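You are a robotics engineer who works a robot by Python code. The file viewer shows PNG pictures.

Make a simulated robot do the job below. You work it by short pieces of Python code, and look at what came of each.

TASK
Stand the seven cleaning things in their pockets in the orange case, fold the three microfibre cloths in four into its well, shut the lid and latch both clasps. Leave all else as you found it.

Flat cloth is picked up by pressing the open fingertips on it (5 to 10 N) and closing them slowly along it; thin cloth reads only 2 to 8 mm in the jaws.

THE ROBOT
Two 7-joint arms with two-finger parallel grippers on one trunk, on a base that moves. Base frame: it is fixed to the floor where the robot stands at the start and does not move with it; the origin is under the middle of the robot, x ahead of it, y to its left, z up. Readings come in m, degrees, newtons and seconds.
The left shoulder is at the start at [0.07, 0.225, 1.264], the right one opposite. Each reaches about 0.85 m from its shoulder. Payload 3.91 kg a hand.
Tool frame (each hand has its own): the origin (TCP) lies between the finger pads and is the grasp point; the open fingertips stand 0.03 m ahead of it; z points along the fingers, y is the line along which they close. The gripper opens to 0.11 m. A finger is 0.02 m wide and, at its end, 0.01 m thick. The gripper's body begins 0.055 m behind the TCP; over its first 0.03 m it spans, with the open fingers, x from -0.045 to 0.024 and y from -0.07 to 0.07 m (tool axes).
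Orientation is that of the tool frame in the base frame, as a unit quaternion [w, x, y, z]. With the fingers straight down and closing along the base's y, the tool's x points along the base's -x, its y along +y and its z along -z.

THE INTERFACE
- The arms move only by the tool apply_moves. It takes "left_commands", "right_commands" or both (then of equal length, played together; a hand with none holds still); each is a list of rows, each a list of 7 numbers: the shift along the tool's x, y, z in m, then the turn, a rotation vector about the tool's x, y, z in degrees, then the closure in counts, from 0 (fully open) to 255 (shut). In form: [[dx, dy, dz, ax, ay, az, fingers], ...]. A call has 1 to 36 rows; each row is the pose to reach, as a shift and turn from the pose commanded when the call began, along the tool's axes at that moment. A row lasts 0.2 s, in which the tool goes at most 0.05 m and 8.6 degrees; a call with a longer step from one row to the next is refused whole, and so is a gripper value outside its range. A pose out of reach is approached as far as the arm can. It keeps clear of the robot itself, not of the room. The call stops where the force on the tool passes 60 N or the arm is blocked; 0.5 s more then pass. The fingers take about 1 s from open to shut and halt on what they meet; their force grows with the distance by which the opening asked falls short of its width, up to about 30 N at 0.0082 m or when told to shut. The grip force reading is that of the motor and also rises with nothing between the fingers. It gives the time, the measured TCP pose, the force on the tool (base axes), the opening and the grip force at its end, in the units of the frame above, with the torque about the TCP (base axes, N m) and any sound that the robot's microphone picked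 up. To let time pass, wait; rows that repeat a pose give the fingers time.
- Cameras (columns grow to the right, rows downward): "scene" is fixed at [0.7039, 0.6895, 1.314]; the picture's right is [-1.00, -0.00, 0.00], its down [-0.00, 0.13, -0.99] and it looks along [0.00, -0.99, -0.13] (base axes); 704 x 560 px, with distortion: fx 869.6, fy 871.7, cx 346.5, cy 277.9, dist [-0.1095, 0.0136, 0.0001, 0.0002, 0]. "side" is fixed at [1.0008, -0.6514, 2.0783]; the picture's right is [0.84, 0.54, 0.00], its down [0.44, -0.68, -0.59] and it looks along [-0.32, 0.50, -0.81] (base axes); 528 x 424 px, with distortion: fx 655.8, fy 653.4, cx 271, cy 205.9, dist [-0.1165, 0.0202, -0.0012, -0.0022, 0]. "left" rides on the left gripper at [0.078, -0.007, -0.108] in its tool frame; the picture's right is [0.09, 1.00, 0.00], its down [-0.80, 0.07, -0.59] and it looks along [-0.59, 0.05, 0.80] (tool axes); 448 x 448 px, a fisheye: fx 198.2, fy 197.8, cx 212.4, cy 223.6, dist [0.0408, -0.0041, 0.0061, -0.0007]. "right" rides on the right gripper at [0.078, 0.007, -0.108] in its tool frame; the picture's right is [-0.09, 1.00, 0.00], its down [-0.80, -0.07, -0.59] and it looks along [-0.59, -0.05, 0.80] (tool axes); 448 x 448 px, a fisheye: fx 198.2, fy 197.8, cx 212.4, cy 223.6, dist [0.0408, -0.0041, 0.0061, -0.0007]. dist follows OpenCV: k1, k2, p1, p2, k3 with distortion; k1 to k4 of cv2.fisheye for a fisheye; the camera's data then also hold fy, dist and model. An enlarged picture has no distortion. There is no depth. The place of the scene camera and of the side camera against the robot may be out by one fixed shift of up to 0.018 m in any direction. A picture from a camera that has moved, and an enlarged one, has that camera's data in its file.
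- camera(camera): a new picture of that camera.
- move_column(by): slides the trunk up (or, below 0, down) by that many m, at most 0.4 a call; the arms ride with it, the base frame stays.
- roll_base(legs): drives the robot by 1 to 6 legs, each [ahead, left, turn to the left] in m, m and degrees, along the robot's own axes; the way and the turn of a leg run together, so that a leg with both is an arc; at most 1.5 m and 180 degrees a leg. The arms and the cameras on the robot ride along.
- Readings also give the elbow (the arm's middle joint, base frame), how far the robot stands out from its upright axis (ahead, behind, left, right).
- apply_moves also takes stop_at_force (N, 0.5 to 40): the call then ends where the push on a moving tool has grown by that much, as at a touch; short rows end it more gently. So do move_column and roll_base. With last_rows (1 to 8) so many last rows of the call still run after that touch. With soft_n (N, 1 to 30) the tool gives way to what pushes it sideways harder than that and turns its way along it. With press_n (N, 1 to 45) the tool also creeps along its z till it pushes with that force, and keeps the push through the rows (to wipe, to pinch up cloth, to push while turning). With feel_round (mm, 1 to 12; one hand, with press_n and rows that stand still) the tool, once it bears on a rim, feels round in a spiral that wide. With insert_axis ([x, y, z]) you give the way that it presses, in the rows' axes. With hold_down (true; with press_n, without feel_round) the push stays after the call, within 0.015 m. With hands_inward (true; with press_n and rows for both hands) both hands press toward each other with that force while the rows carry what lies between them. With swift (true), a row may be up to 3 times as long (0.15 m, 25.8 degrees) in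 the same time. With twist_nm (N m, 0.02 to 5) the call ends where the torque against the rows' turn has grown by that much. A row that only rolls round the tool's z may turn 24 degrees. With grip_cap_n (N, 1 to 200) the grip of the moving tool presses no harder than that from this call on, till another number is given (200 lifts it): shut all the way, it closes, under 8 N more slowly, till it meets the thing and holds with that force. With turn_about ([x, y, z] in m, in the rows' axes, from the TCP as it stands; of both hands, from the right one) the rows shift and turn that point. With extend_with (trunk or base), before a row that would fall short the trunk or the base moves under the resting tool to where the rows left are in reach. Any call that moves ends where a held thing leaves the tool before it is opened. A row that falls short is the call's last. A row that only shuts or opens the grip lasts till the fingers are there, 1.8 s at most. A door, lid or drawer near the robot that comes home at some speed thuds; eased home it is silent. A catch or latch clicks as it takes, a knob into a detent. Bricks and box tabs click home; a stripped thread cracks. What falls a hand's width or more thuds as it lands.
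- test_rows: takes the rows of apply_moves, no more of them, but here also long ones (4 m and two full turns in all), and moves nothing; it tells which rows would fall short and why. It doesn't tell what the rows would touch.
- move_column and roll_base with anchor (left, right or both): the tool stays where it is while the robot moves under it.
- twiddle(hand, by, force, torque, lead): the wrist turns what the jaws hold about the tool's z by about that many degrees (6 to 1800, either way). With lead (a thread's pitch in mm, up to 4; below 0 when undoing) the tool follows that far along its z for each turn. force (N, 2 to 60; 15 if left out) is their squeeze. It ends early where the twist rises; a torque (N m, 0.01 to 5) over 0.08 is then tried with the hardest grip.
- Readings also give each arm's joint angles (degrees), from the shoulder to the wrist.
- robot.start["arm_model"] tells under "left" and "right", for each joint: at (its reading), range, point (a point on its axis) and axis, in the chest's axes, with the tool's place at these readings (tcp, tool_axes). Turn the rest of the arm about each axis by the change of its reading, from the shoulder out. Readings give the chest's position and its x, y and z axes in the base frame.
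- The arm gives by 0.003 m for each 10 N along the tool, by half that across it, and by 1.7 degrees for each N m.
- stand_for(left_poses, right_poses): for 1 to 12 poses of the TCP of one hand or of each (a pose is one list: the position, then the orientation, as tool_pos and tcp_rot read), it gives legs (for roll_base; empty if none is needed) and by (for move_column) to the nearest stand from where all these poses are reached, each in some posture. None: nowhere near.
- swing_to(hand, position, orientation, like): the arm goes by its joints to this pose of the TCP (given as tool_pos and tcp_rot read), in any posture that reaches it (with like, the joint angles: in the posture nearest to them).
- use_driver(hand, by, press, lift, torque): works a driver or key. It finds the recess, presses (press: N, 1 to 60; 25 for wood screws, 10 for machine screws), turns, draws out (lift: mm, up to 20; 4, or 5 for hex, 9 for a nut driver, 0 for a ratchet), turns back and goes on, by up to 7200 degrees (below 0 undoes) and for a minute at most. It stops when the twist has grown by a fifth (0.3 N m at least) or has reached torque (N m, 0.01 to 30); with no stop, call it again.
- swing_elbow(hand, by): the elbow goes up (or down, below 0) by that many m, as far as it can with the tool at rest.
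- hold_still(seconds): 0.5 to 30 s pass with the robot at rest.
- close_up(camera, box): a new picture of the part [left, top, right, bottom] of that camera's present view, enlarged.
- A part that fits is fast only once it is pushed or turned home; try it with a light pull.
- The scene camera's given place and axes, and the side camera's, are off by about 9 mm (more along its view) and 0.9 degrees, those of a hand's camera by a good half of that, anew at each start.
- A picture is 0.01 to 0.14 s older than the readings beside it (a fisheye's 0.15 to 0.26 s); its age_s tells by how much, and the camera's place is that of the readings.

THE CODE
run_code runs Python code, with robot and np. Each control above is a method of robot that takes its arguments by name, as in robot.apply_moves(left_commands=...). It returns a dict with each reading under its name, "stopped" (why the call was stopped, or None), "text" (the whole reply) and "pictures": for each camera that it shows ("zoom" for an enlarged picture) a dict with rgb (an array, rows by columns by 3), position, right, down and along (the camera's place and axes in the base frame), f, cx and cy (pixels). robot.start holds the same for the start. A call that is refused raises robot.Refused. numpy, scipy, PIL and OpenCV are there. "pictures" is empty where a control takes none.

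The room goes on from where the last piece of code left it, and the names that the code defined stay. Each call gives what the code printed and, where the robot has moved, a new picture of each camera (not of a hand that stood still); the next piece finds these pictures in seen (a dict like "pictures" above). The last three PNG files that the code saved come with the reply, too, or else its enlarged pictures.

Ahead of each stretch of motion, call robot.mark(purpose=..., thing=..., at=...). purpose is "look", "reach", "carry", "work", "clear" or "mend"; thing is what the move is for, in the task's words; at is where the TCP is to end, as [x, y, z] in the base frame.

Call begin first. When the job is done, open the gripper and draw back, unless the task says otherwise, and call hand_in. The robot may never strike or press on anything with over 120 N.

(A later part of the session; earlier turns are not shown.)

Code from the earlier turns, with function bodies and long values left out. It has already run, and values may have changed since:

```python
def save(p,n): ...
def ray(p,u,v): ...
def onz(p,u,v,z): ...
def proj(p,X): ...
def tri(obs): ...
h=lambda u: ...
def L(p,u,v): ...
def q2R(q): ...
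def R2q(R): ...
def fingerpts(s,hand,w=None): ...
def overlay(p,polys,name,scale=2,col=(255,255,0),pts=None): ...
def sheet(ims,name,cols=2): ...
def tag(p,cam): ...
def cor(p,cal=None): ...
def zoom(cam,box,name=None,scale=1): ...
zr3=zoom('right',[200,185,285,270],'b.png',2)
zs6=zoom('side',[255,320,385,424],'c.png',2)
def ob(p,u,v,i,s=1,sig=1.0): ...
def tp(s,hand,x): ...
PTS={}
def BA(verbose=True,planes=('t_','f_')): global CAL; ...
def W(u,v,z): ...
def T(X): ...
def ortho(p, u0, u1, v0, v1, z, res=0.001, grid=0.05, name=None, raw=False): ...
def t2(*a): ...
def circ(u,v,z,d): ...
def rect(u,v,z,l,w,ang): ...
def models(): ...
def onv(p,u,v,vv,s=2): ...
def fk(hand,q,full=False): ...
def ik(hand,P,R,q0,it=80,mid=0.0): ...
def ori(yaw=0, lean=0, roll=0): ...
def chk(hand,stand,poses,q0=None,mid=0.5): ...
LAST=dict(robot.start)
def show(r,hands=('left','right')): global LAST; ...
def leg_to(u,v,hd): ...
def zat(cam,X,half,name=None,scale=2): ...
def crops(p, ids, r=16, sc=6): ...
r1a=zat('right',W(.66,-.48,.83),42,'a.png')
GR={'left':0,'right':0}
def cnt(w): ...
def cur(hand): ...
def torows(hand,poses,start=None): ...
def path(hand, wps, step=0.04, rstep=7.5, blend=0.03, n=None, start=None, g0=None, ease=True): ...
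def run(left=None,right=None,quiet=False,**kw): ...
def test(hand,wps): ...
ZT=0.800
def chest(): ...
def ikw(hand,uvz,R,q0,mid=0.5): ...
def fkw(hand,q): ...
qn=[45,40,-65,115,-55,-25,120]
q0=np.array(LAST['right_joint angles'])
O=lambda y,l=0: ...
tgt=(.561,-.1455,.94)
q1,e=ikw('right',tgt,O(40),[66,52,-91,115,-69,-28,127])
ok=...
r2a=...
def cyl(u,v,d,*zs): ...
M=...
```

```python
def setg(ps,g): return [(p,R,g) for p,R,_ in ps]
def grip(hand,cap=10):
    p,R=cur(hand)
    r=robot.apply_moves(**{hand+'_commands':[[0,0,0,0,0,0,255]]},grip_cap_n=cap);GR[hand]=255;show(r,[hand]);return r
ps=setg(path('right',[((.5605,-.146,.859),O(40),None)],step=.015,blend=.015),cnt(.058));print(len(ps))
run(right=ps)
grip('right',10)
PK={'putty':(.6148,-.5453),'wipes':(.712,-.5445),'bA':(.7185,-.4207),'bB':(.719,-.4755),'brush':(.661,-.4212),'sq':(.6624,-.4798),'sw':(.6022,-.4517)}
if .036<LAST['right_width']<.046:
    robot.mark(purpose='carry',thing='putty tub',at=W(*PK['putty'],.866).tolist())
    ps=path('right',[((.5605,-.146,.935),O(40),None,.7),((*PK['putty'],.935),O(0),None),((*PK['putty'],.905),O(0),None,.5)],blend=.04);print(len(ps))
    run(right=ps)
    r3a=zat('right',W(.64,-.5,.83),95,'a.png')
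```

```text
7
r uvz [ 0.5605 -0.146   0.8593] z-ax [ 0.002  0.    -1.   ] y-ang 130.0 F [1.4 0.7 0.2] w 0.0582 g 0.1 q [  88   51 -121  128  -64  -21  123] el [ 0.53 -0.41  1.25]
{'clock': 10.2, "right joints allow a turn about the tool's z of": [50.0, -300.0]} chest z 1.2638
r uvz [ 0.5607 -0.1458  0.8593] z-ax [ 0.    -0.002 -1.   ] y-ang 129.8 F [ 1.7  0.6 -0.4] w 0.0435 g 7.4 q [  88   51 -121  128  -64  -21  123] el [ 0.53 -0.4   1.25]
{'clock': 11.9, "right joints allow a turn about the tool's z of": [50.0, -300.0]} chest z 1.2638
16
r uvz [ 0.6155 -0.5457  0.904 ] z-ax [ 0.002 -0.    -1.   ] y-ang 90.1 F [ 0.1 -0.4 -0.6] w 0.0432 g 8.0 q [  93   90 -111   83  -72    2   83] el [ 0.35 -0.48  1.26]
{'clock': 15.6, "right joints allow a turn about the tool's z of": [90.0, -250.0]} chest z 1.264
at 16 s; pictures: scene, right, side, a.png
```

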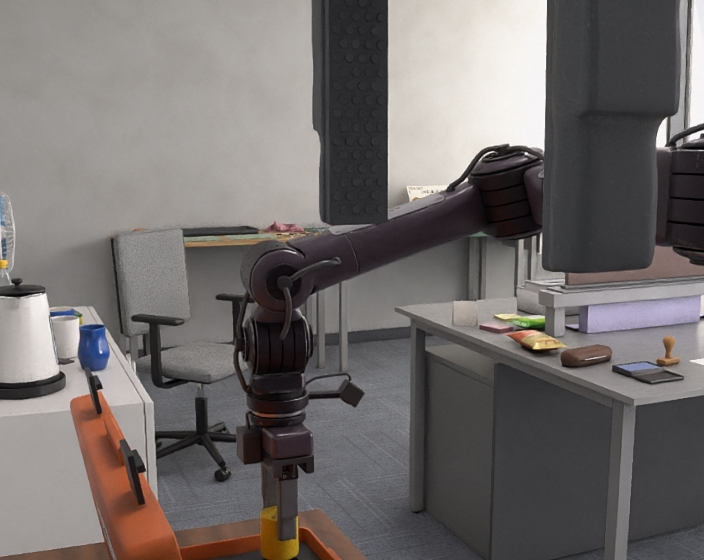

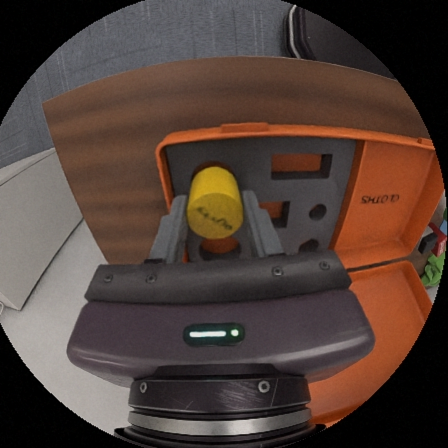

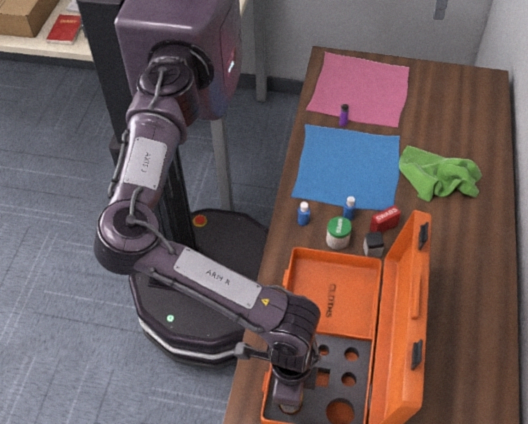

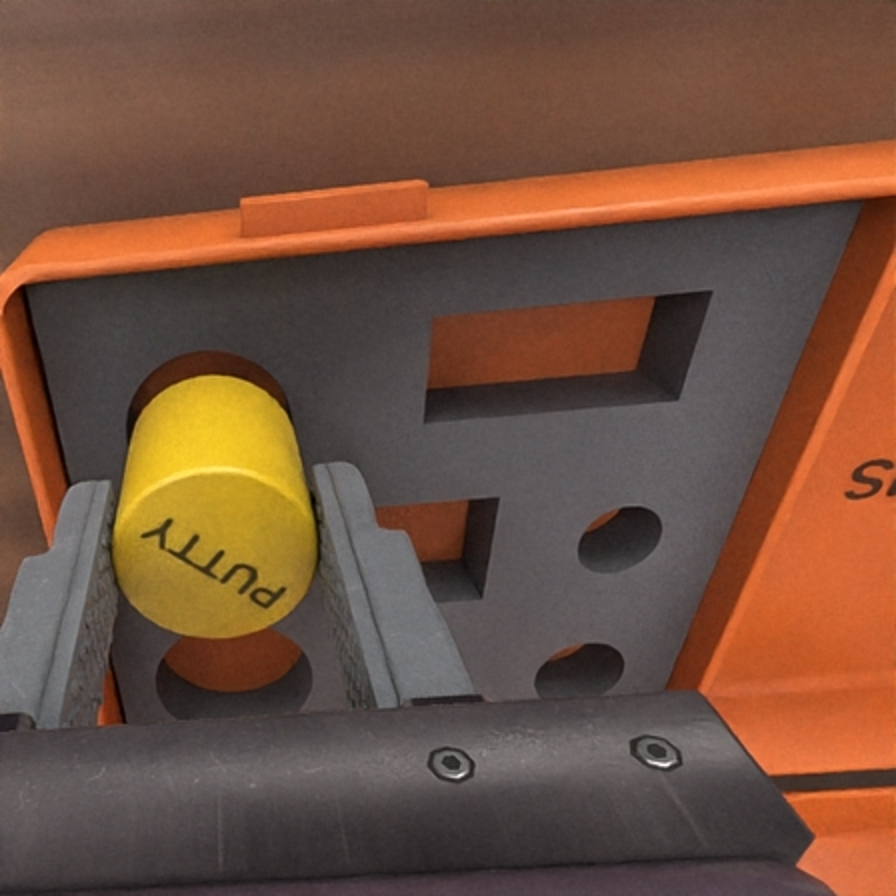

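```python
for i,u,v in(('f_r1',431,316),('f_r2',713,290),('f_r3',680,401),('f_r4',423,423),('f_s2',500,497),('f_s3',484,598)): ob(r3a,u,v,i,2)
ob(r3a,620,540,'f_brush',2);ob(r1a,696,534,'f_brush',2);ob(zs6,551,239,'f_brush',2);ob(zr3,661,374,'f_brush',2)
ob(r1a,744,707,'f_bA',2);ob(zs6,775,275,'f_bA',2);ob(zr3,715,494,'f_bA',2)
ob(r1a,608,722,'f_bB',2);ob(zs6,752,479,'f_bB',2);ob(zr3,565,550,'f_bB',2)
ob(r1a,428,717,'f_wipes',2);ob(zr3,377,602,'f_wipes',2)
ob(r2a,366.5,435,'putty',2);ob(r2a,547,618,'b1',2);ob(r2a,223,750,'wipes',2,2)
BA()
for i in PTS:
    if not i.startswith('t_'):print(i,T(PTS[i]))
for k in('putty','wipes','bA','bB','brush'): PK[k]=tuple(T(PTS['f_'+k])[:2])
PK['sq']=tuple(T(np.mean([PTS[f'f_s{i}'] for i in(1,2,3,4)],0))[:2]);PK['sw']=tuple(T(np.mean([PTS[f'f_r{i}'] for i in(1,2,3,4)],0))[:2])
ZF=PTS['f_r1'][2]
def pockets():
    return [circ(*PK[k],ZF,d) for k,d in(('putty',.047),('wipes',.0565),('bA',.0305),('bB',.0305),('brush',.025))]+[rect(*PK['sq'],ZF,.039,.039,.5),rect(*PK['sw'],ZF,.0285,.069,.5)]
def held(d,zs,hand='right',off=(0,0)):
    p,R=cur(hand);return [np.array([p+R@[off[0]+d/2*np.cos(a),off[1]+d/2*np.sin(a),z] for a in np.linspace(0,6.283,40)]) for z in zs]
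r3b=zat('right',W(.62,-.545,.85),50)
overlay(cor(r3b),pockets()+held(.0435,(.0593,.012)),'a.png',2);print(PK)
```

```text
left [1.3096 3.2736 0.5069] [-0.6056 -0.003  -0.1433]
right [-2.4245 -3.5709 -5.2371] [-0.0847  0.2736 -0.0499]
side [-4.7894 -2.0167 -0.086 ] [-0.1449 -0.6581  0.5266]
scene [ 3.2644  7.8338 25.0474] [-0.6336  0.2026  0.0876]
rms 0.599009586019226
 out left f_r2 [-2.0629 -0.2747]
 out left wipes [ 0.1657 -2.4014]
 out right sw1 [-2.1386 -1.1279]
btn [-0.0062  0.2003  0.2596]
f_r1 [ 0.5892 -0.4886  0.8303]
f_r2 [ 0.589  -0.4194  0.8303]
f_r3 [ 0.6174 -0.4194  0.8304]
f_r4 [ 0.6182 -0.488   0.8304]
f_s1 [ 0.6444 -0.5017  0.8304]
f_s2 [ 0.6444 -0.4627  0.8303]
f_s3 [ 0.6826 -0.4622  0.8303]
f_s4 [ 0.6833 -0.5011  0.8303]
g1 [0.7969 0.1965 0.7987]
putty [ 0.5616 -0.1468  0.846 ]
wipes [ 0.6554 -0.1292  0.855 ]
clL+top [ 0.8193 -0.2531  1.0873]
clL-top [ 0.8196 -0.2928  1.0868]
clR+top [ 0.8219 -0.4919  1.0868]
clR-top [ 0.8227 -0.531   1.087 ]
f_putty [ 0.616  -0.5476  0.8303]
b1 [ 0.5681 -0.0902  0.8649]
b2 [ 0.6719 -0.0553  0.8646]
brush [0.6218 0.2425 0.8674]
sq [ 0.7375 -0.1464  0.8518]
sw1 [ 0.7255 -0.0877  0.8544]
sw2 [ 0.7751 -0.0411  0.848 ]
sw3 [ 0.7913 -0.0594  0.8482]
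sw4 [ 0.7422 -0.1018  0.8492]
f_bA [ 0.7208 -0.4223  0.8303]
f_bB [ 0.7216 -0.4772  0.8303]
f_brush [ 0.663  -0.4231  0.8303]
f_wipes [ 0.7139 -0.5465  0.8304]
{'putty': (np.float64(0.615984752852617), np.float64(-0.5476057299941918)), 'wipes': (np.float64(0.7138737545932929), np.float64(-0.546465594572622)), 'bA': (np.float64(0.7208455374904165), np.float64(-0.42227667026247795)), 'bB': (np.float64(0.7215766749825113), np.float64(-0.4772317127248348)), 'brush': (np.float64(0.6629681898330407), np.float64(-0.4231454265131834)), 'sq': (np.float64(0.6636613140993709), np.float64(-0.4819452236134236)), 'sw': (np.float64(0.6034457618247863), np.float64(-0.4538497450055167))}
at 16 s; pictures: a.png
```

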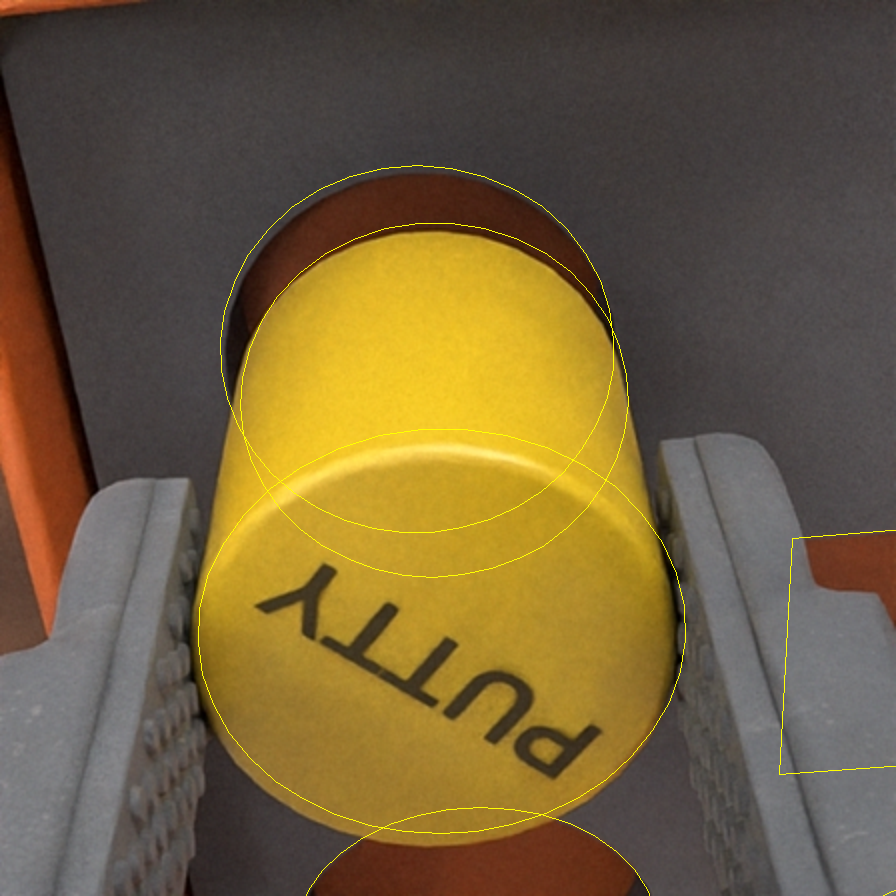

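```python
def lower(hand,u,v,z,R=None,f=6,first=0.006):
    p,R0=cur(hand);t=T(p);R=R0 if R is None else R
    zs=np.linspace(t[2]-first,z,max(2,int(np.ceil((t[2]-first-z)/.005))+1))
    return run(**{hand:[(W(u,v,zz),R,GR[hand]) for zz in zs]},stop_at_force=f)
r=lower('right',.6153,-.5466,.861,O(0))
```

```text
STOPPED: stopped in row 9 (right hand): the force on the tool changed by as much as was asked; the commanded pose now lies on the row's line, as far along as the tool got
r uvz [ 0.6164 -0.5464  0.8668] z-ax [ 0.002 -0.    -1.   ] y-ang 90.1 F [-0.2 -0.   0.9] w 0.0432 g 7.9 q [  88   87 -114   80  -64    4   84] el [ 0.36 -0.48  1.25]
{'clock': 18.0, "right joints allow a turn about the tool's z of": [80.0, -250.0], 'stopped in row 9 (right hand)': "the force on the tool changed by as much as was asked; the commanded pose now lies on the row's line, as far along as the tool got"} chest z 1.2639
at 18 s; pictures: scene, right, side
```

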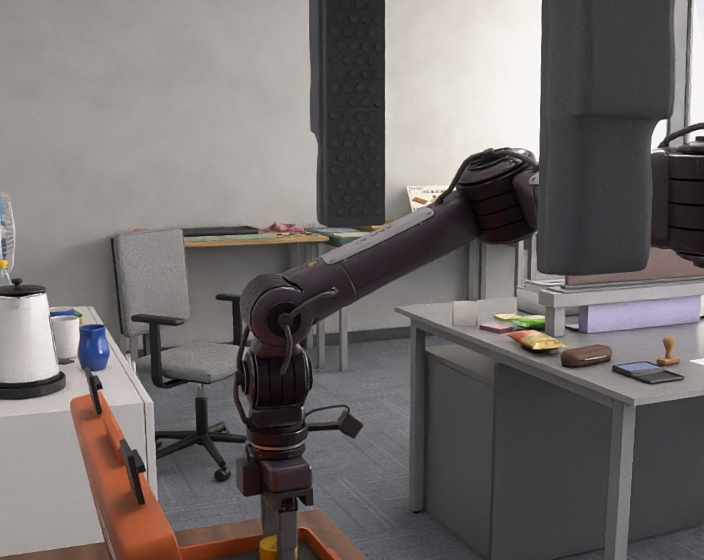

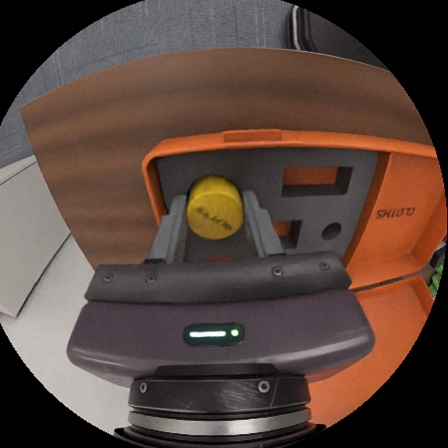

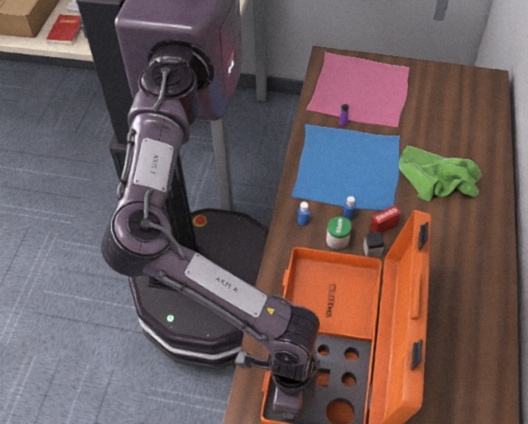

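```python
def release(hand,w):
    r=robot.apply_moves(**{hand+'_commands':[[0,0,0,0,0,0,cnt(w)]]});GR[hand]=cnt(w);show(r,[]);return r
def fetch(name,uv,zg,R,wopen,zc=.935,hand='right',zend=None):
    t=T(cur(hand)[0])
    robot.mark(purpose='reach',thing=name,at=W(*uv,zg).tolist())
    mid=(np.array(uv)*.6+t[:2]*.4)
    wps=[((t[0],t[1],zc),None,None,.6),((*uv,zc),R,cnt(wopen)),((*uv,zg if zend is None else zend),R,None,.5)]
    ps=path(hand,wps,blend=.04);print(len(ps));return run(**{hand:ps})
def carry(name,uv,R,zc=.95,zh=.905,hand='right',via=None,zend=.866):
    t=T(cur(hand)[0])
    robot.mark(purpose='carry',thing=name,at=W(*uv,zend).tolist())
    wps=[((t[0],t[1],zc),None,None,.7)]+(via or [])+[((*uv,zc),R,None),((*uv,zh),R,None,.5)]
    ps=path(hand,wps,blend=.04);print(len(ps));return run(**{hand:ps})
robot.mark(purpose='clear',thing='putty tub',at=LAST['right_tool_pos'])
release('right',.052)
fetch('wipes tub',(.6552,-.1288),.864,O(20),.068)
grip('right',10)
if .047<LAST['right_width']<.057:
    carry('wipes tub',(.713,-.5458),O(0),zc=.955,zh=.908)
    r4=zat('right',W(.714,-.546,.85),60)
    overlay(cor(r4),pockets()+held(LAST['right_width'],(.064,.008)),'a.png',2)
```

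```text
{'clock': 18.8, "right joints allow a turn about the tool's z of": [80.0, -250.0]} chest z 1.2639
19
r uvz [ 0.656  -0.1282  0.865 ] z-ax [-0.002  0.002 -1.   ] y-ang 109.9 F [ 0.9  1.1 -0.4] w 0.0669 g 0.1 q [  87   43 -114  110  -67  -11  136] el [ 0.56 -0.37  1.25]
{'clock': 22.9, "right joints allow a turn about the tool's z of": [40.0, -320.0]} chest z 1.2638
r uvz [ 0.6564 -0.1284  0.8651] z-ax [ 0.     0.004 -1.   ] y-ang 109.9 F [ 0.5  0.4 -0.5] w 0.0536 g 8.1 q [  87   43 -114  110  -66  -11  136] el [ 0.56 -0.37  1.25]
{'clock': 24.5, "right joints allow a turn about the tool's z of": [40.0, -320.0]} chest z 1.2638
18
r uvz [ 0.7126 -0.5453  0.9091] z-ax [-0.001 -0.006 -1.   ] y-ang 89.9 F [ 0.5 -0.4 -0.8] w 0.0536 g 8.3 q [  99   69 -125   63  -68   14   86] el [ 0.45 -0.46  1.27]
{'clock': 28.6, "right joints allow a turn about the tool's z of": [90.0, -260.0]} chest z 1.2648
at 29 s; pictures: scene, right, side, a.png
```

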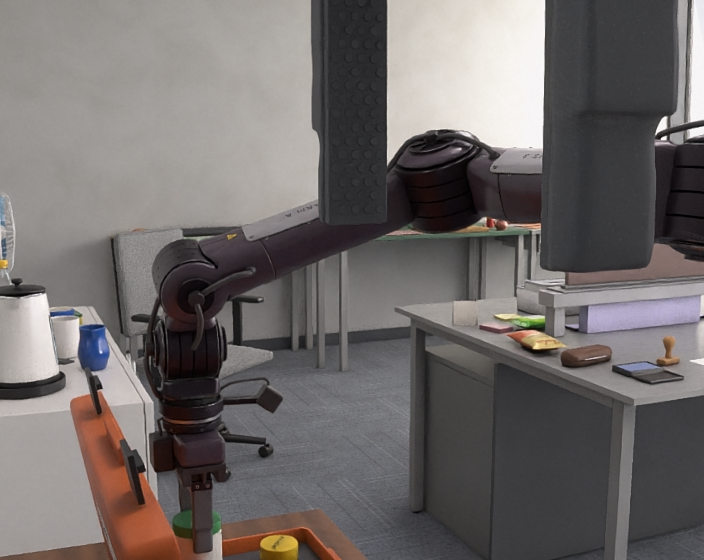

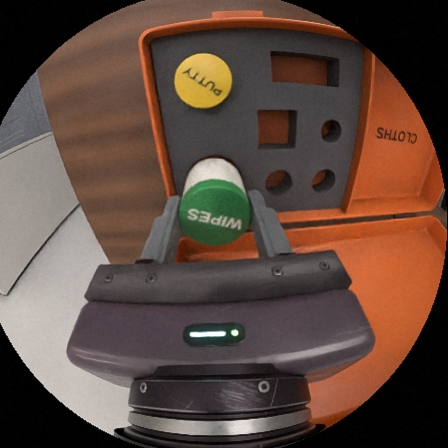

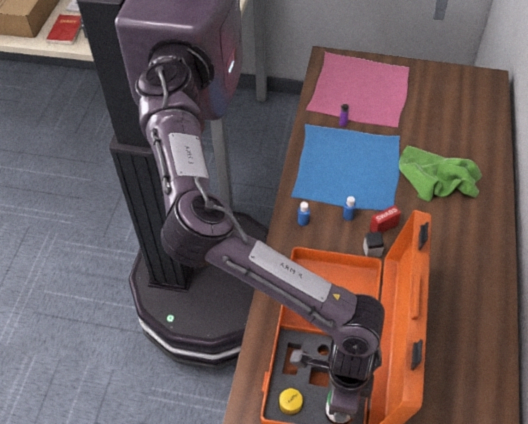

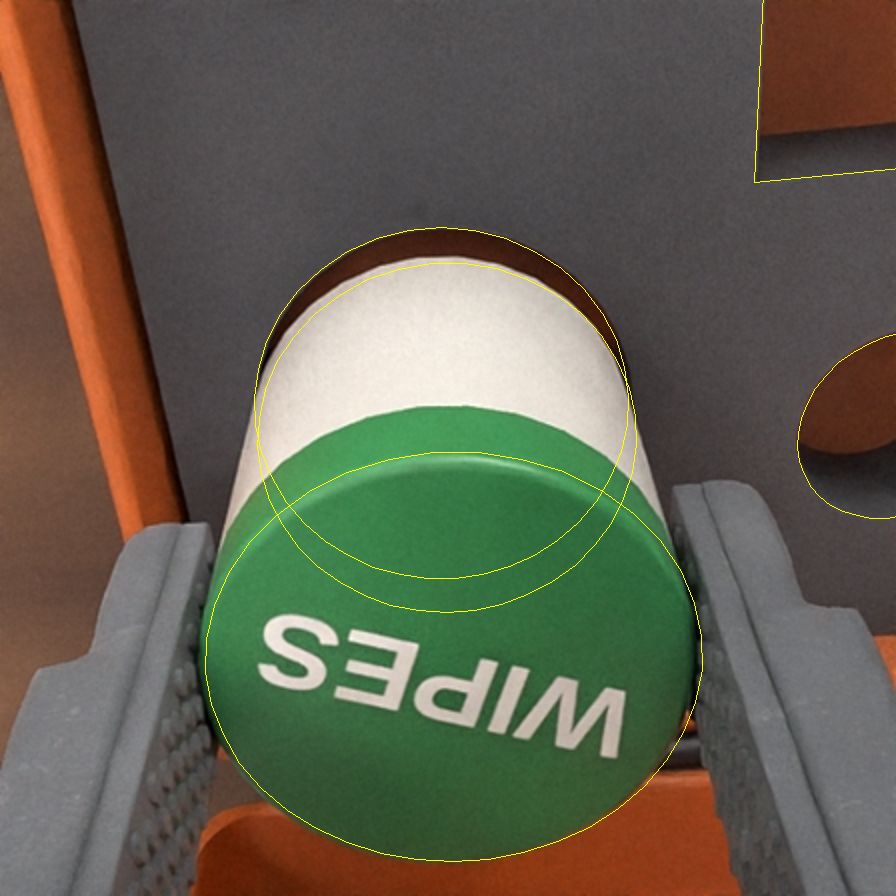

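```python
r=lower('right',.7138,-.546,.867,O(0))
if LAST['right_tool_pos'][2]<.875:
    robot.mark(purpose='clear',thing='wipes tub',at=LAST['right_tool_pos'])
    release('right',.059)
    fetch('swabs box',(.7584,-.0718),.86,O(41),.042,zc=.94,zend=.915)
    r5=zat('right',W(.74,-.09,.84),75)
    M=[rect(.7584,-.0718,z,.065,.025,41) for z in(ZT,.8485)]+[rect(.7375,-.1464,z,.035,.035,19) for z in(ZT,.852)]+cyl(.6719,-.0553,.027,ZT,.843)
    overlay(cor(r5),M,'a.png',2)
```

```text
STOPPED: stopped in row 9 (right hand): the force on the tool changed by as much as was asked; the commanded pose now lies on the row's line, as far along as the tool got
r uvz [ 0.714  -0.5462  0.8726] z-ax [ 0.001  0.004 -1.   ] y-ang 90.0 F [-0.1 -0.3 -1.1] w 0.0536 g 8.9 q [  90   67 -120   59  -64   15   86] el [ 0.46 -0.45  1.25]
{'clock': 31.1, "right joints allow a turn about the tool's z of": [90.0, -260.0], 'stopped in row 9 (right hand)': "the force on the tool changed by as much as was asked; the commanded pose now lies on the row's line, as far along as the tool got"} chest z 1.2633
{'clock': 31.9, "right joints allow a turn about the tool's z of": [90.0, -260.0]} chest z 1.2634
18
r uvz [ 0.7576 -0.0719  0.9152] z-ax [ 0.002 -0.002 -1.   ] y-ang 131.1 F [ 1.1 -0.7  0.1] w 0.0414 g 0.0 q [  95   26 -113   90  -69    4  113] el [ 0.6  -0.3   1.28]
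{'clock': 36.7, "right joints allow a turn about the tool's z of": [60.0, -300.0]} chest z 1.2634
at 37 s; pictures: scene, right, side, a.png
```

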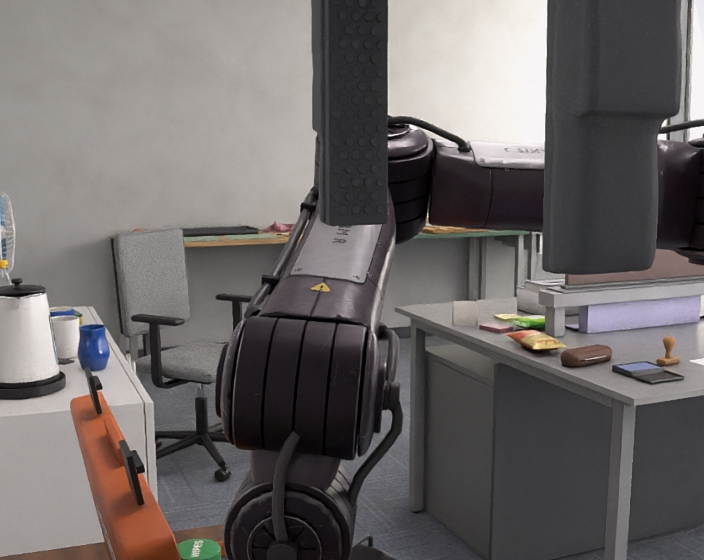

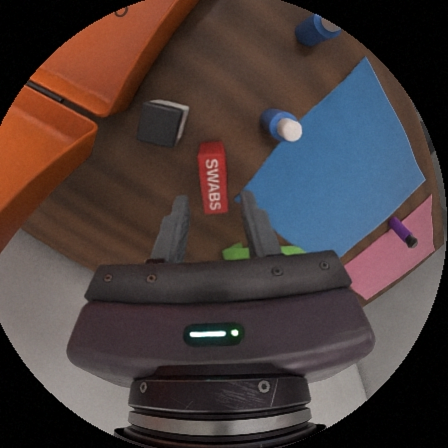

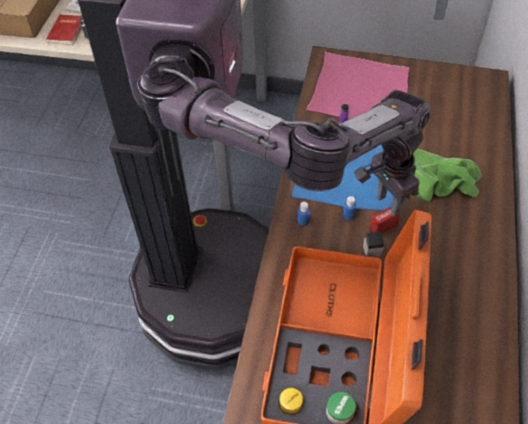

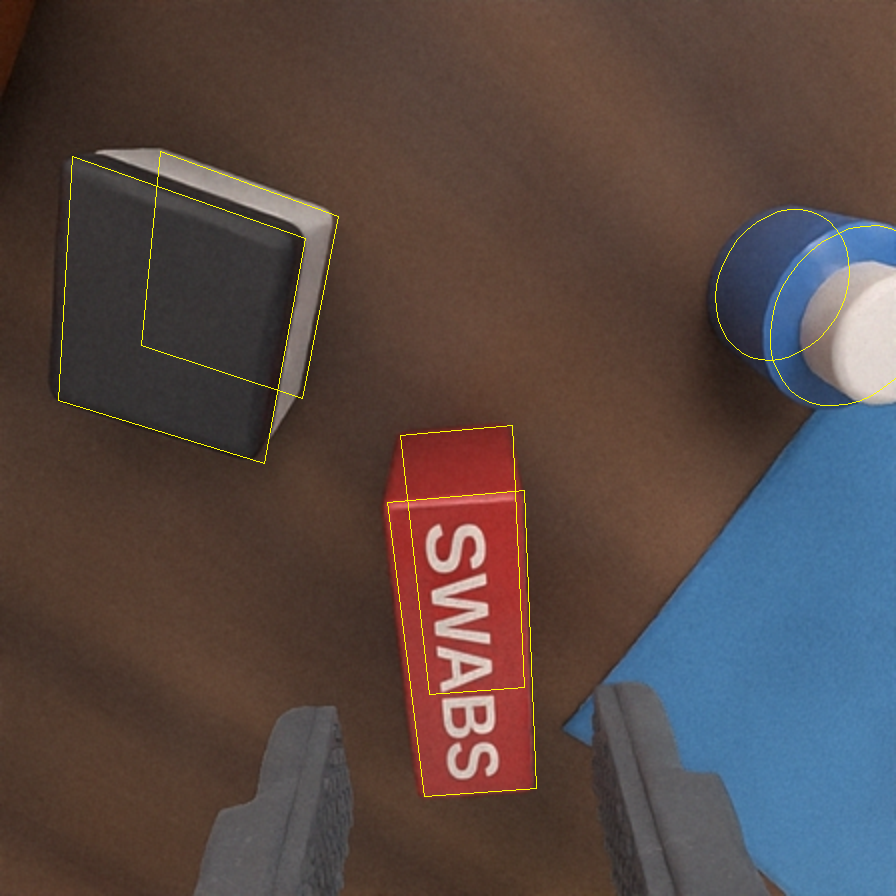

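```python
run(right=path('right',[((.7586,-.0722,.859),O(41),None)],step=.02,blend=.015))
grip('right',8)
def heldr(lx,ly,zs,hand='right'):
    p,R=cur(hand);return [np.array([p+R@[i*lx/2,j*ly/2,z] for i,j in((1,1),(1,-1),(-1,-1),(-1,1))]) for z in zs]
zg=LAST['right_tool_pos'][2]-ZT
if .02<LAST['right_width']<.029:
    carry('swabs box',PK['sw'],O(90.5),zc=.945,zh=.902,via=[((.66,-.13,.945),O(52),None)])
    r6=zat('right',W(*PK['sw'],.85),60)
    overlay(cor(r6),pockets()+heldr(.065,.025,(zg,zg-.0485)),'a.png',2)
```

```text
r uvz [ 0.7593 -0.0722  0.859 ] z-ax [ 0.002 -0.002 -1.   ] y-ang 131.1 F [-0.1 -0.8  0.5] w 0.0414 g 0.0 q [  89   23 -115   84  -64    1  110] el [ 0.61 -0.28  1.25]
{'clock': 37.9, "right joints allow a turn about the tool's z of": [70.0, -300.0]} chest z 1.2634
r uvz [ 0.7593 -0.0724  0.8589] z-ax [-0.002 -0.    -1.   ] y-ang 131.1 F [-0.2 -1.2  1.5] w 0.0253 g 5.4 q [  90   23 -116   84  -64    2  111] el [ 0.61 -0.28  1.25]
{'clock': 39.6, "right joints allow a turn about the tool's z of": [70.0, -300.0]} chest z 1.263
18
r uvz [ 0.6018 -0.4535  0.9011] z-ax [ 0.001 -0.002 -1.   ] y-ang -179.6 F [0.1 0.6 0.1] w 0.0253 g 5.7 q [ 105   94 -122  102  -73   -5    8] el [ 0.33 -0.48  1.25]
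{'clock': 44.0, "right joints allow a turn about the tool's z of": [160.0, -180.0]} chest z 1.2634
at 44 s; pictures: scene, right, side, a.png
```

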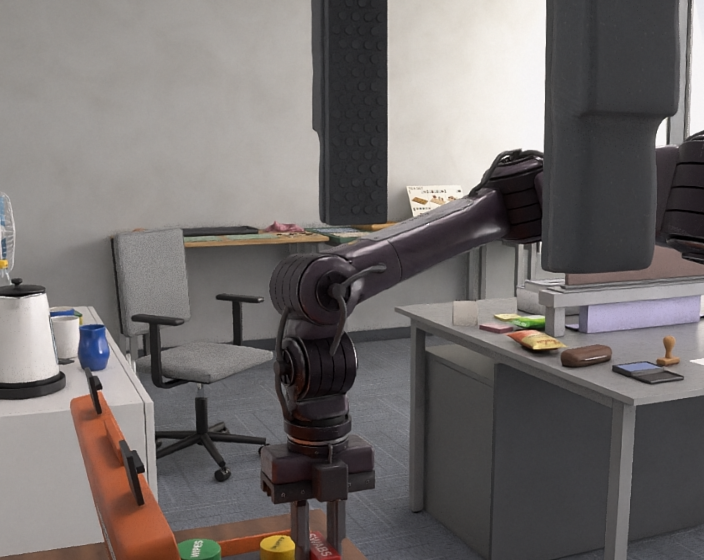

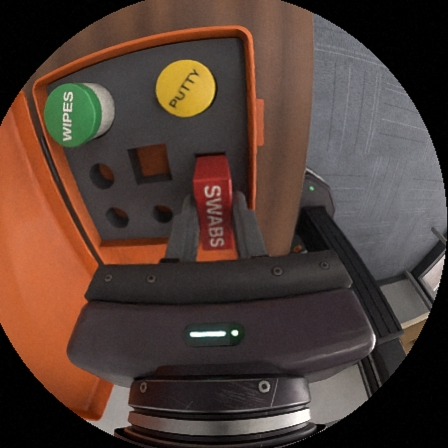

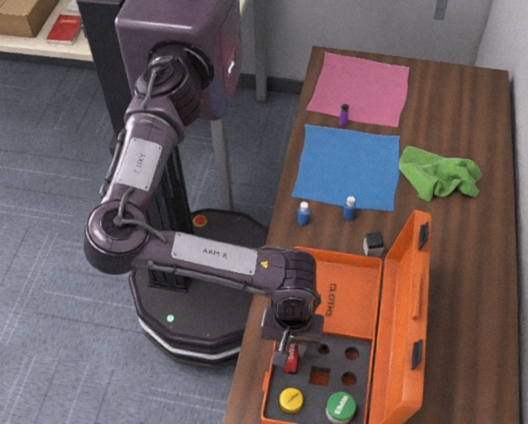

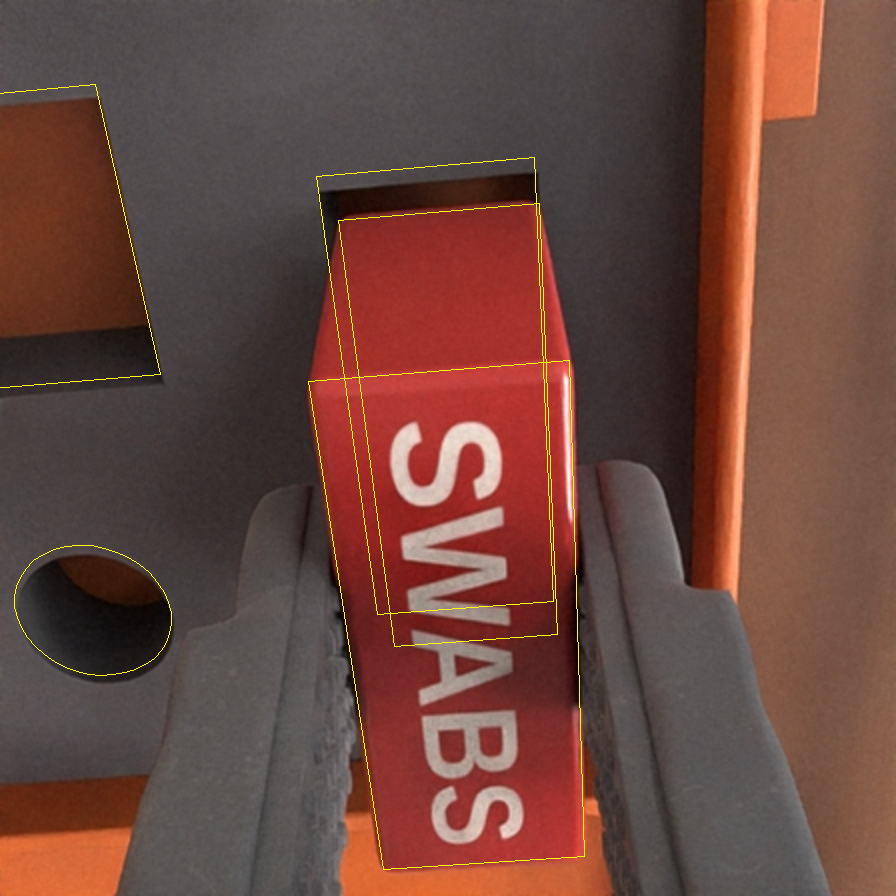

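```python
r=lower('right',.6031,-.4522,.861,O(90.5))
if LAST['right_tool_pos'][2]<.869:
    robot.mark(purpose='clear',thing='swabs box',at=LAST['right_tool_pos'])
    release('right',.034)
    fetch('blue bottle',(.672,-.0558),.859,O(25),.046,zc=.94)
    grip('right',10)
    zg=LAST['right_tool_pos'][2]-ZT
    if .022<LAST['right_width']<.03:
        carry('blue bottle',PK['bB'],O(0),zc=.95,zh=.903)
        r7=zat('right',W(*PK['bB'],.85),50)
        overlay(cor(r7),pockets()+held(LAST['right_width'],(zg,zg-.043))+held(.017,(zg-.0655,)),'a.png',2)
```

```text
STOPPED: stopped in row 8 (right hand): the force on the tool changed by as much as was asked; the commanded pose now lies on the row's line, as far along as the tool got
r uvz [ 0.6033 -0.4521  0.866 ] z-ax [-0.001 -0.003 -1.   ] y-ang -179.6 F [ 0.1 -0.3 -0.3] w 0.0253 g 5.8 q [ 100   90 -125  100  -65   -5    8] el [ 0.34 -0.48  1.25]
{'clock': 46.3, "right joints allow a turn about the tool's z of": [160.0, -180.0], 'stopped in row 8 (right hand)': "the force on the tool changed by as much as was asked; the commanded pose now lies on the row's line, as far along as the tool got"} chest z 1.2634
{'clock': 47.1, "right joints allow a turn about the tool's z of": [160.0, -180.0]} chest z 1.2634
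19
r uvz [ 0.6726 -0.0557  0.86  ] z-ax [-0.004 -0.    -1.   ] y-ang 115.0 F [ 0.1 -0.   1.3] w 0.0462 g 0.1 q [  89   27 -116  103  -64   -6  140] el [ 0.6  -0.3   1.25]
{'clock': 51.9, "right joints allow a turn about the tool's z of": [40.0, -320.0]} chest z 1.264
r uvz [ 0.6724 -0.0559  0.8602] z-ax [-0.002 -0.    -1.   ] y-ang 115.0 F [-0.2 -0.9  3.2] w 0.0271 g 8.8 q [  89   27 -116  103  -64   -6  140] el [ 0.6  -0.3   1.25]
{'clock': 53.9, "right joints allow a turn about the tool's z of": [40.0, -320.0]} chest z 1.264
18
r uvz [ 0.7205 -0.4775  0.9017] z-ax [ 0.002 -0.    -1.   ] y-ang 89.7 F [ 0.3  1.2 -0.4] w 0.0271 g 8.3 q [ 100   69 -124   76  -67    9   98] el [ 0.45 -0.46  1.27]
{'clock': 58.5, "right joints allow a turn about the tool's z of": [80.0, -270.0]} chest z 1.264
at 59 s; pictures: scene, right, side, a.png
```

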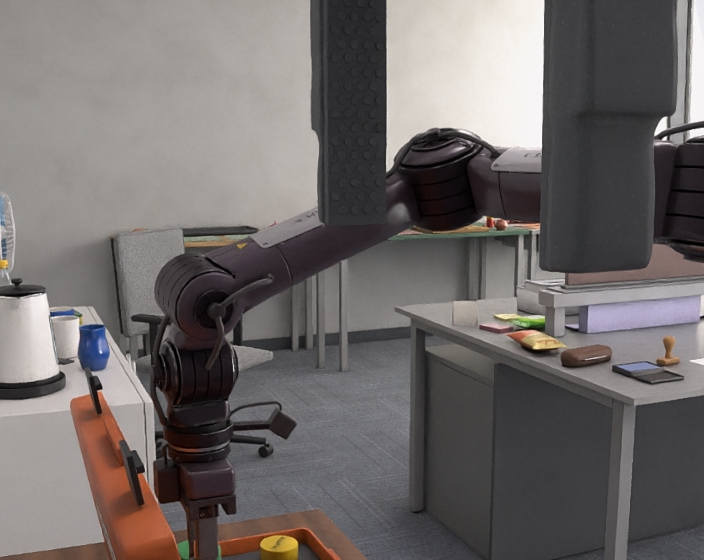

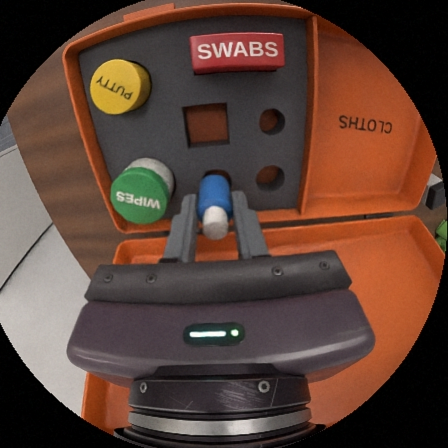

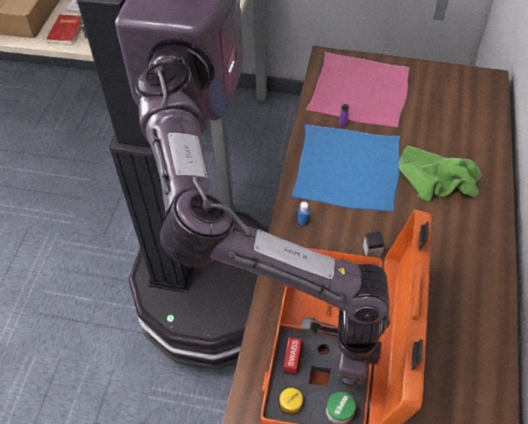

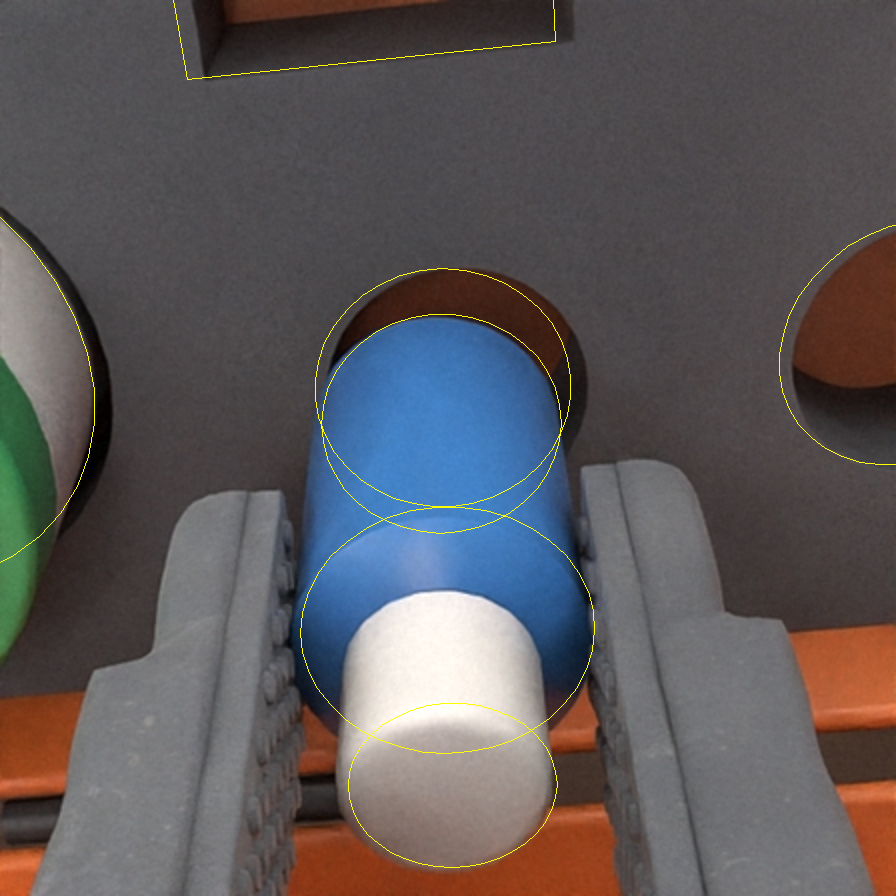

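```python
r=lower('right',.7213,-.4751,.862,O(0))
if LAST['right_tool_pos'][2]<.870:
    robot.mark(purpose='clear',thing='blue bottle',at=LAST['right_tool_pos'])
    release('right',.034)
    fetch('second blue bottle',(.568,-.0902),.859,O(35),.046,zc=.94)
    grip('right',10)
    zg=LAST['right_tool_pos'][2]-ZT
    if .022<LAST['right_width']<.03:
        carry('second blue bottle',(.7208,-.4207),O(0),zc=.935,zh=.903)
        r7=zat('right',W(*PK['bA'],.85),50)
        overlay(cor(r7),pockets()+held(LAST['right_width'],(zg,zg-.043))+held(.017,(zg-.0655,)),'a.png',2)
```

```text
STOPPED: stopped in row 8 (right hand): the force on the tool changed by as much as was asked; the commanded pose now lies on the row's line, as far along as the tool got
r uvz [ 0.7216 -0.4752  0.868 ] z-ax [ 0.002  0.002 -1.   ] y-ang 90.3 F [0.9 0.1 0.6] w 0.0271 g 8.4 q [  95   67 -124   73  -62   10   98] el [ 0.46 -0.45  1.26]
{'clock': 60.8, "right joints allow a turn about the tool's z of": [80.0, -270.0], 'stopped in row 8 (right hand)': "the force on the tool changed by as much as was asked; the commanded pose now lies on the row's line, as far along as the tool got"} chest z 1.264
{'clock': 61.5, "right joints allow a turn about the tool's z of": [80.0, -270.0]} chest z 1.264
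19
r uvz [ 0.5679 -0.0903  0.86  ] z-ax [-0.     0.002 -1.   ] y-ang 124.9 F [-0.1 -0.9  0. ] w 0.0451 g 0.0 q [  89   37 -120  124  -64  -18  139] el [ 0.58 -0.35  1.25]
{'clock': 65.7, "right joints allow a turn about the tool's z of": [30.0, -320.0]} chest z 1.2617
r uvz [ 0.5685 -0.0905  0.8598] z-ax [ 0.002  0.004 -1.   ] y-ang 124.9 F [-0.4 -0.2  0.4] w 0.0271 g 8.7 q [  89   37 -121  124  -64  -18  138] el [ 0.58 -0.35  1.25]
{'clock': 68.2, "right joints allow a turn about the tool's z of": [40.0, -320.0]} chest z 1.2639
15
r uvz [ 0.7214 -0.4196  0.9041] z-ax [-0.002 -0.008 -1.   ] y-ang 90.4 F [ 0.2 -0.3 -0.8] w 0.0271 g 9.0 q [  99   69 -121   85  -68    5  106] el [ 0.45 -0.46  1.27]
{'clock': 72.2, "right joints allow a turn about the tool's z of": [70.0, -280.0]} chest z 1.2632
at 72 s; pictures: scene, right, side, a.png
```

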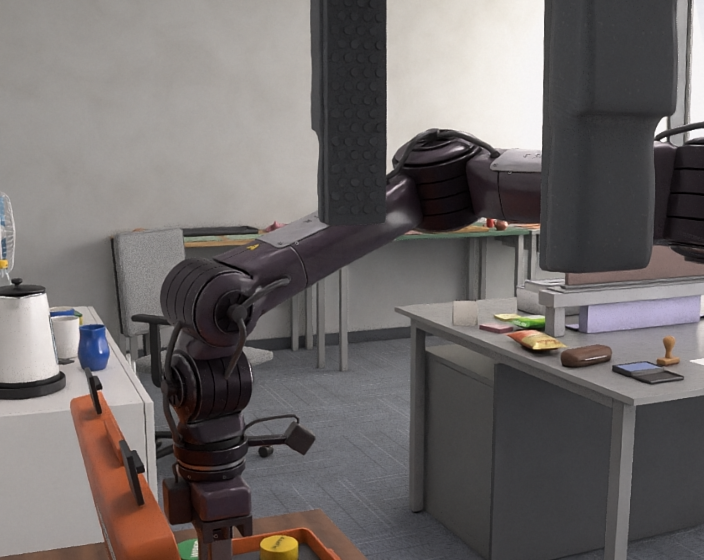

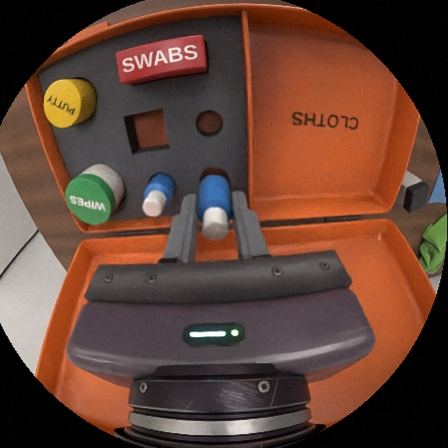

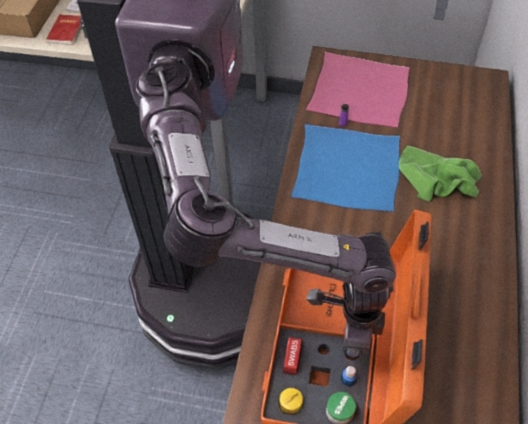

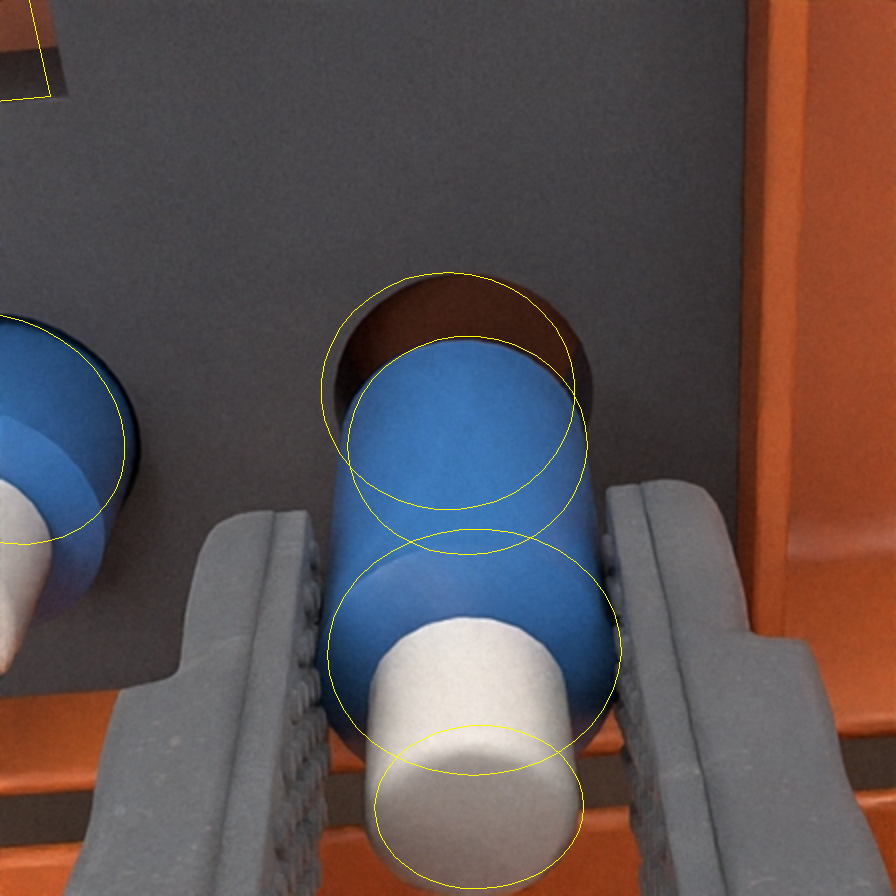

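```python
r=lower('right',.7206,-.4201,.862,O(0))
if LAST['right_tool_pos'][2]<.870:
    robot.mark(purpose='clear',thing='second blue bottle',at=LAST['right_tool_pos'])
    release('right',.034)
    Rq=O(19,22);dq=np.array([np.cos(np.radians(19)),np.sin(np.radians(19)),0])
    tq=np.array([.7375,-.1466,.833])+.004*dq-.03*T(Rq[:,2]);print(tq)
    fetch('square block',tq[:2],tq[2],Rq,.05,zc=.94)
    grip('right',10)
    if .03<LAST['right_width']<.039:
        p,R=cur('right');Rg=O(19).T@R;offq=R.T@(W(.7375,-.1466,ZT)-p);offq[1]=0;print(offq)
        Rp=O(.5,22);tp_=np.array([.6637,-.4801,0])-T(Rp@offq);print(tp_)
        carry('square block',tp_[:2],Rp,zc=.955,zh=.905,via=[((.70,-.22,.955),O(14,22),None)])
        r8=zat('right',W(*PK['sq'],.85),55)
        p,R=cur('right');b=T(p+R@offq)
        overlay(cor(r8),pockets()+[rect(b[0],b[1],b[2]+z,.0355,.0355,.5) for z in(0,.052)],'a.png',2);print(b)
```

```text
STOPPED: stopped in row 9 (right hand): the force on the tool changed by as much as was asked; the commanded pose now lies on the row's line, as far along as the tool got
r uvz [ 0.7212 -0.4199  0.8675] z-ax [ 0.002  0.002 -1.   ] y-ang 89.9 F [-0.7 -0.1  0.5] w 0.0271 g 8.5 q [  96   66 -124   82  -62    6  107] el [ 0.46 -0.45  1.27]
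{'clock': 74.7, "right joints allow a turn about the tool's z of": [70.0, -280.0], 'stopped in row 9 (right hand)': "the force on the tool changed by as much as was asked; the commanded pose now lies on the row's line, as far along as the tool got"} chest z 1.263
{'clock': 75.2, "right joints allow a turn about the tool's z of": [70.0, -280.0]} chest z 1.2631
[ 0.7307 -0.149   0.8608]
16
r uvz [ 0.7316 -0.1493  0.8611] z-ax [ 0.353  0.124 -0.927] y-ang 108.8 F [-0.8  0.5  0. ] w 0.0501 g 0.0 q [  89   52 -121  111  -41  -24  121] el [ 0.52 -0.41  1.25]
{'clock': 78.8, "right joints allow a turn about the tool's z of": [60.0, -300.0]} chest z 1.2632
r uvz [ 0.7316 -0.1487  0.8616] z-ax [ 0.353  0.118 -0.928] y-ang 108.8 F [-0.9  0.6 -0.2] w 0.0359 g 9.2 q [  89   52 -120  111  -42  -24  122] el [ 0.53 -0.41  1.25]
{'clock': 80.8, "right joints allow a turn about the tool's z of": [60.0, -300.0]} chest z 1.2632
[0.0171 0.     0.0595]
[ 0.6573 -0.4802  0.0616]
16
r uvz [ 0.6573 -0.4812  0.9032] z-ax [ 0.377  0.007 -0.926] y-ang 90.6 F [-0.9 -0.3 -1.1] w 0.0359 g 9.0 q [ 100  102 -120  103  -48   -6   87] el [ 0.28 -0.48  1.25]
{'clock': 84.4, "right joints allow a turn about the tool's z of": [90.0, -260.0]} chest z 1.2628
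[ 0.6639 -0.4809  0.8416]
at 84 s; pictures: scene, right, side, a.png
```

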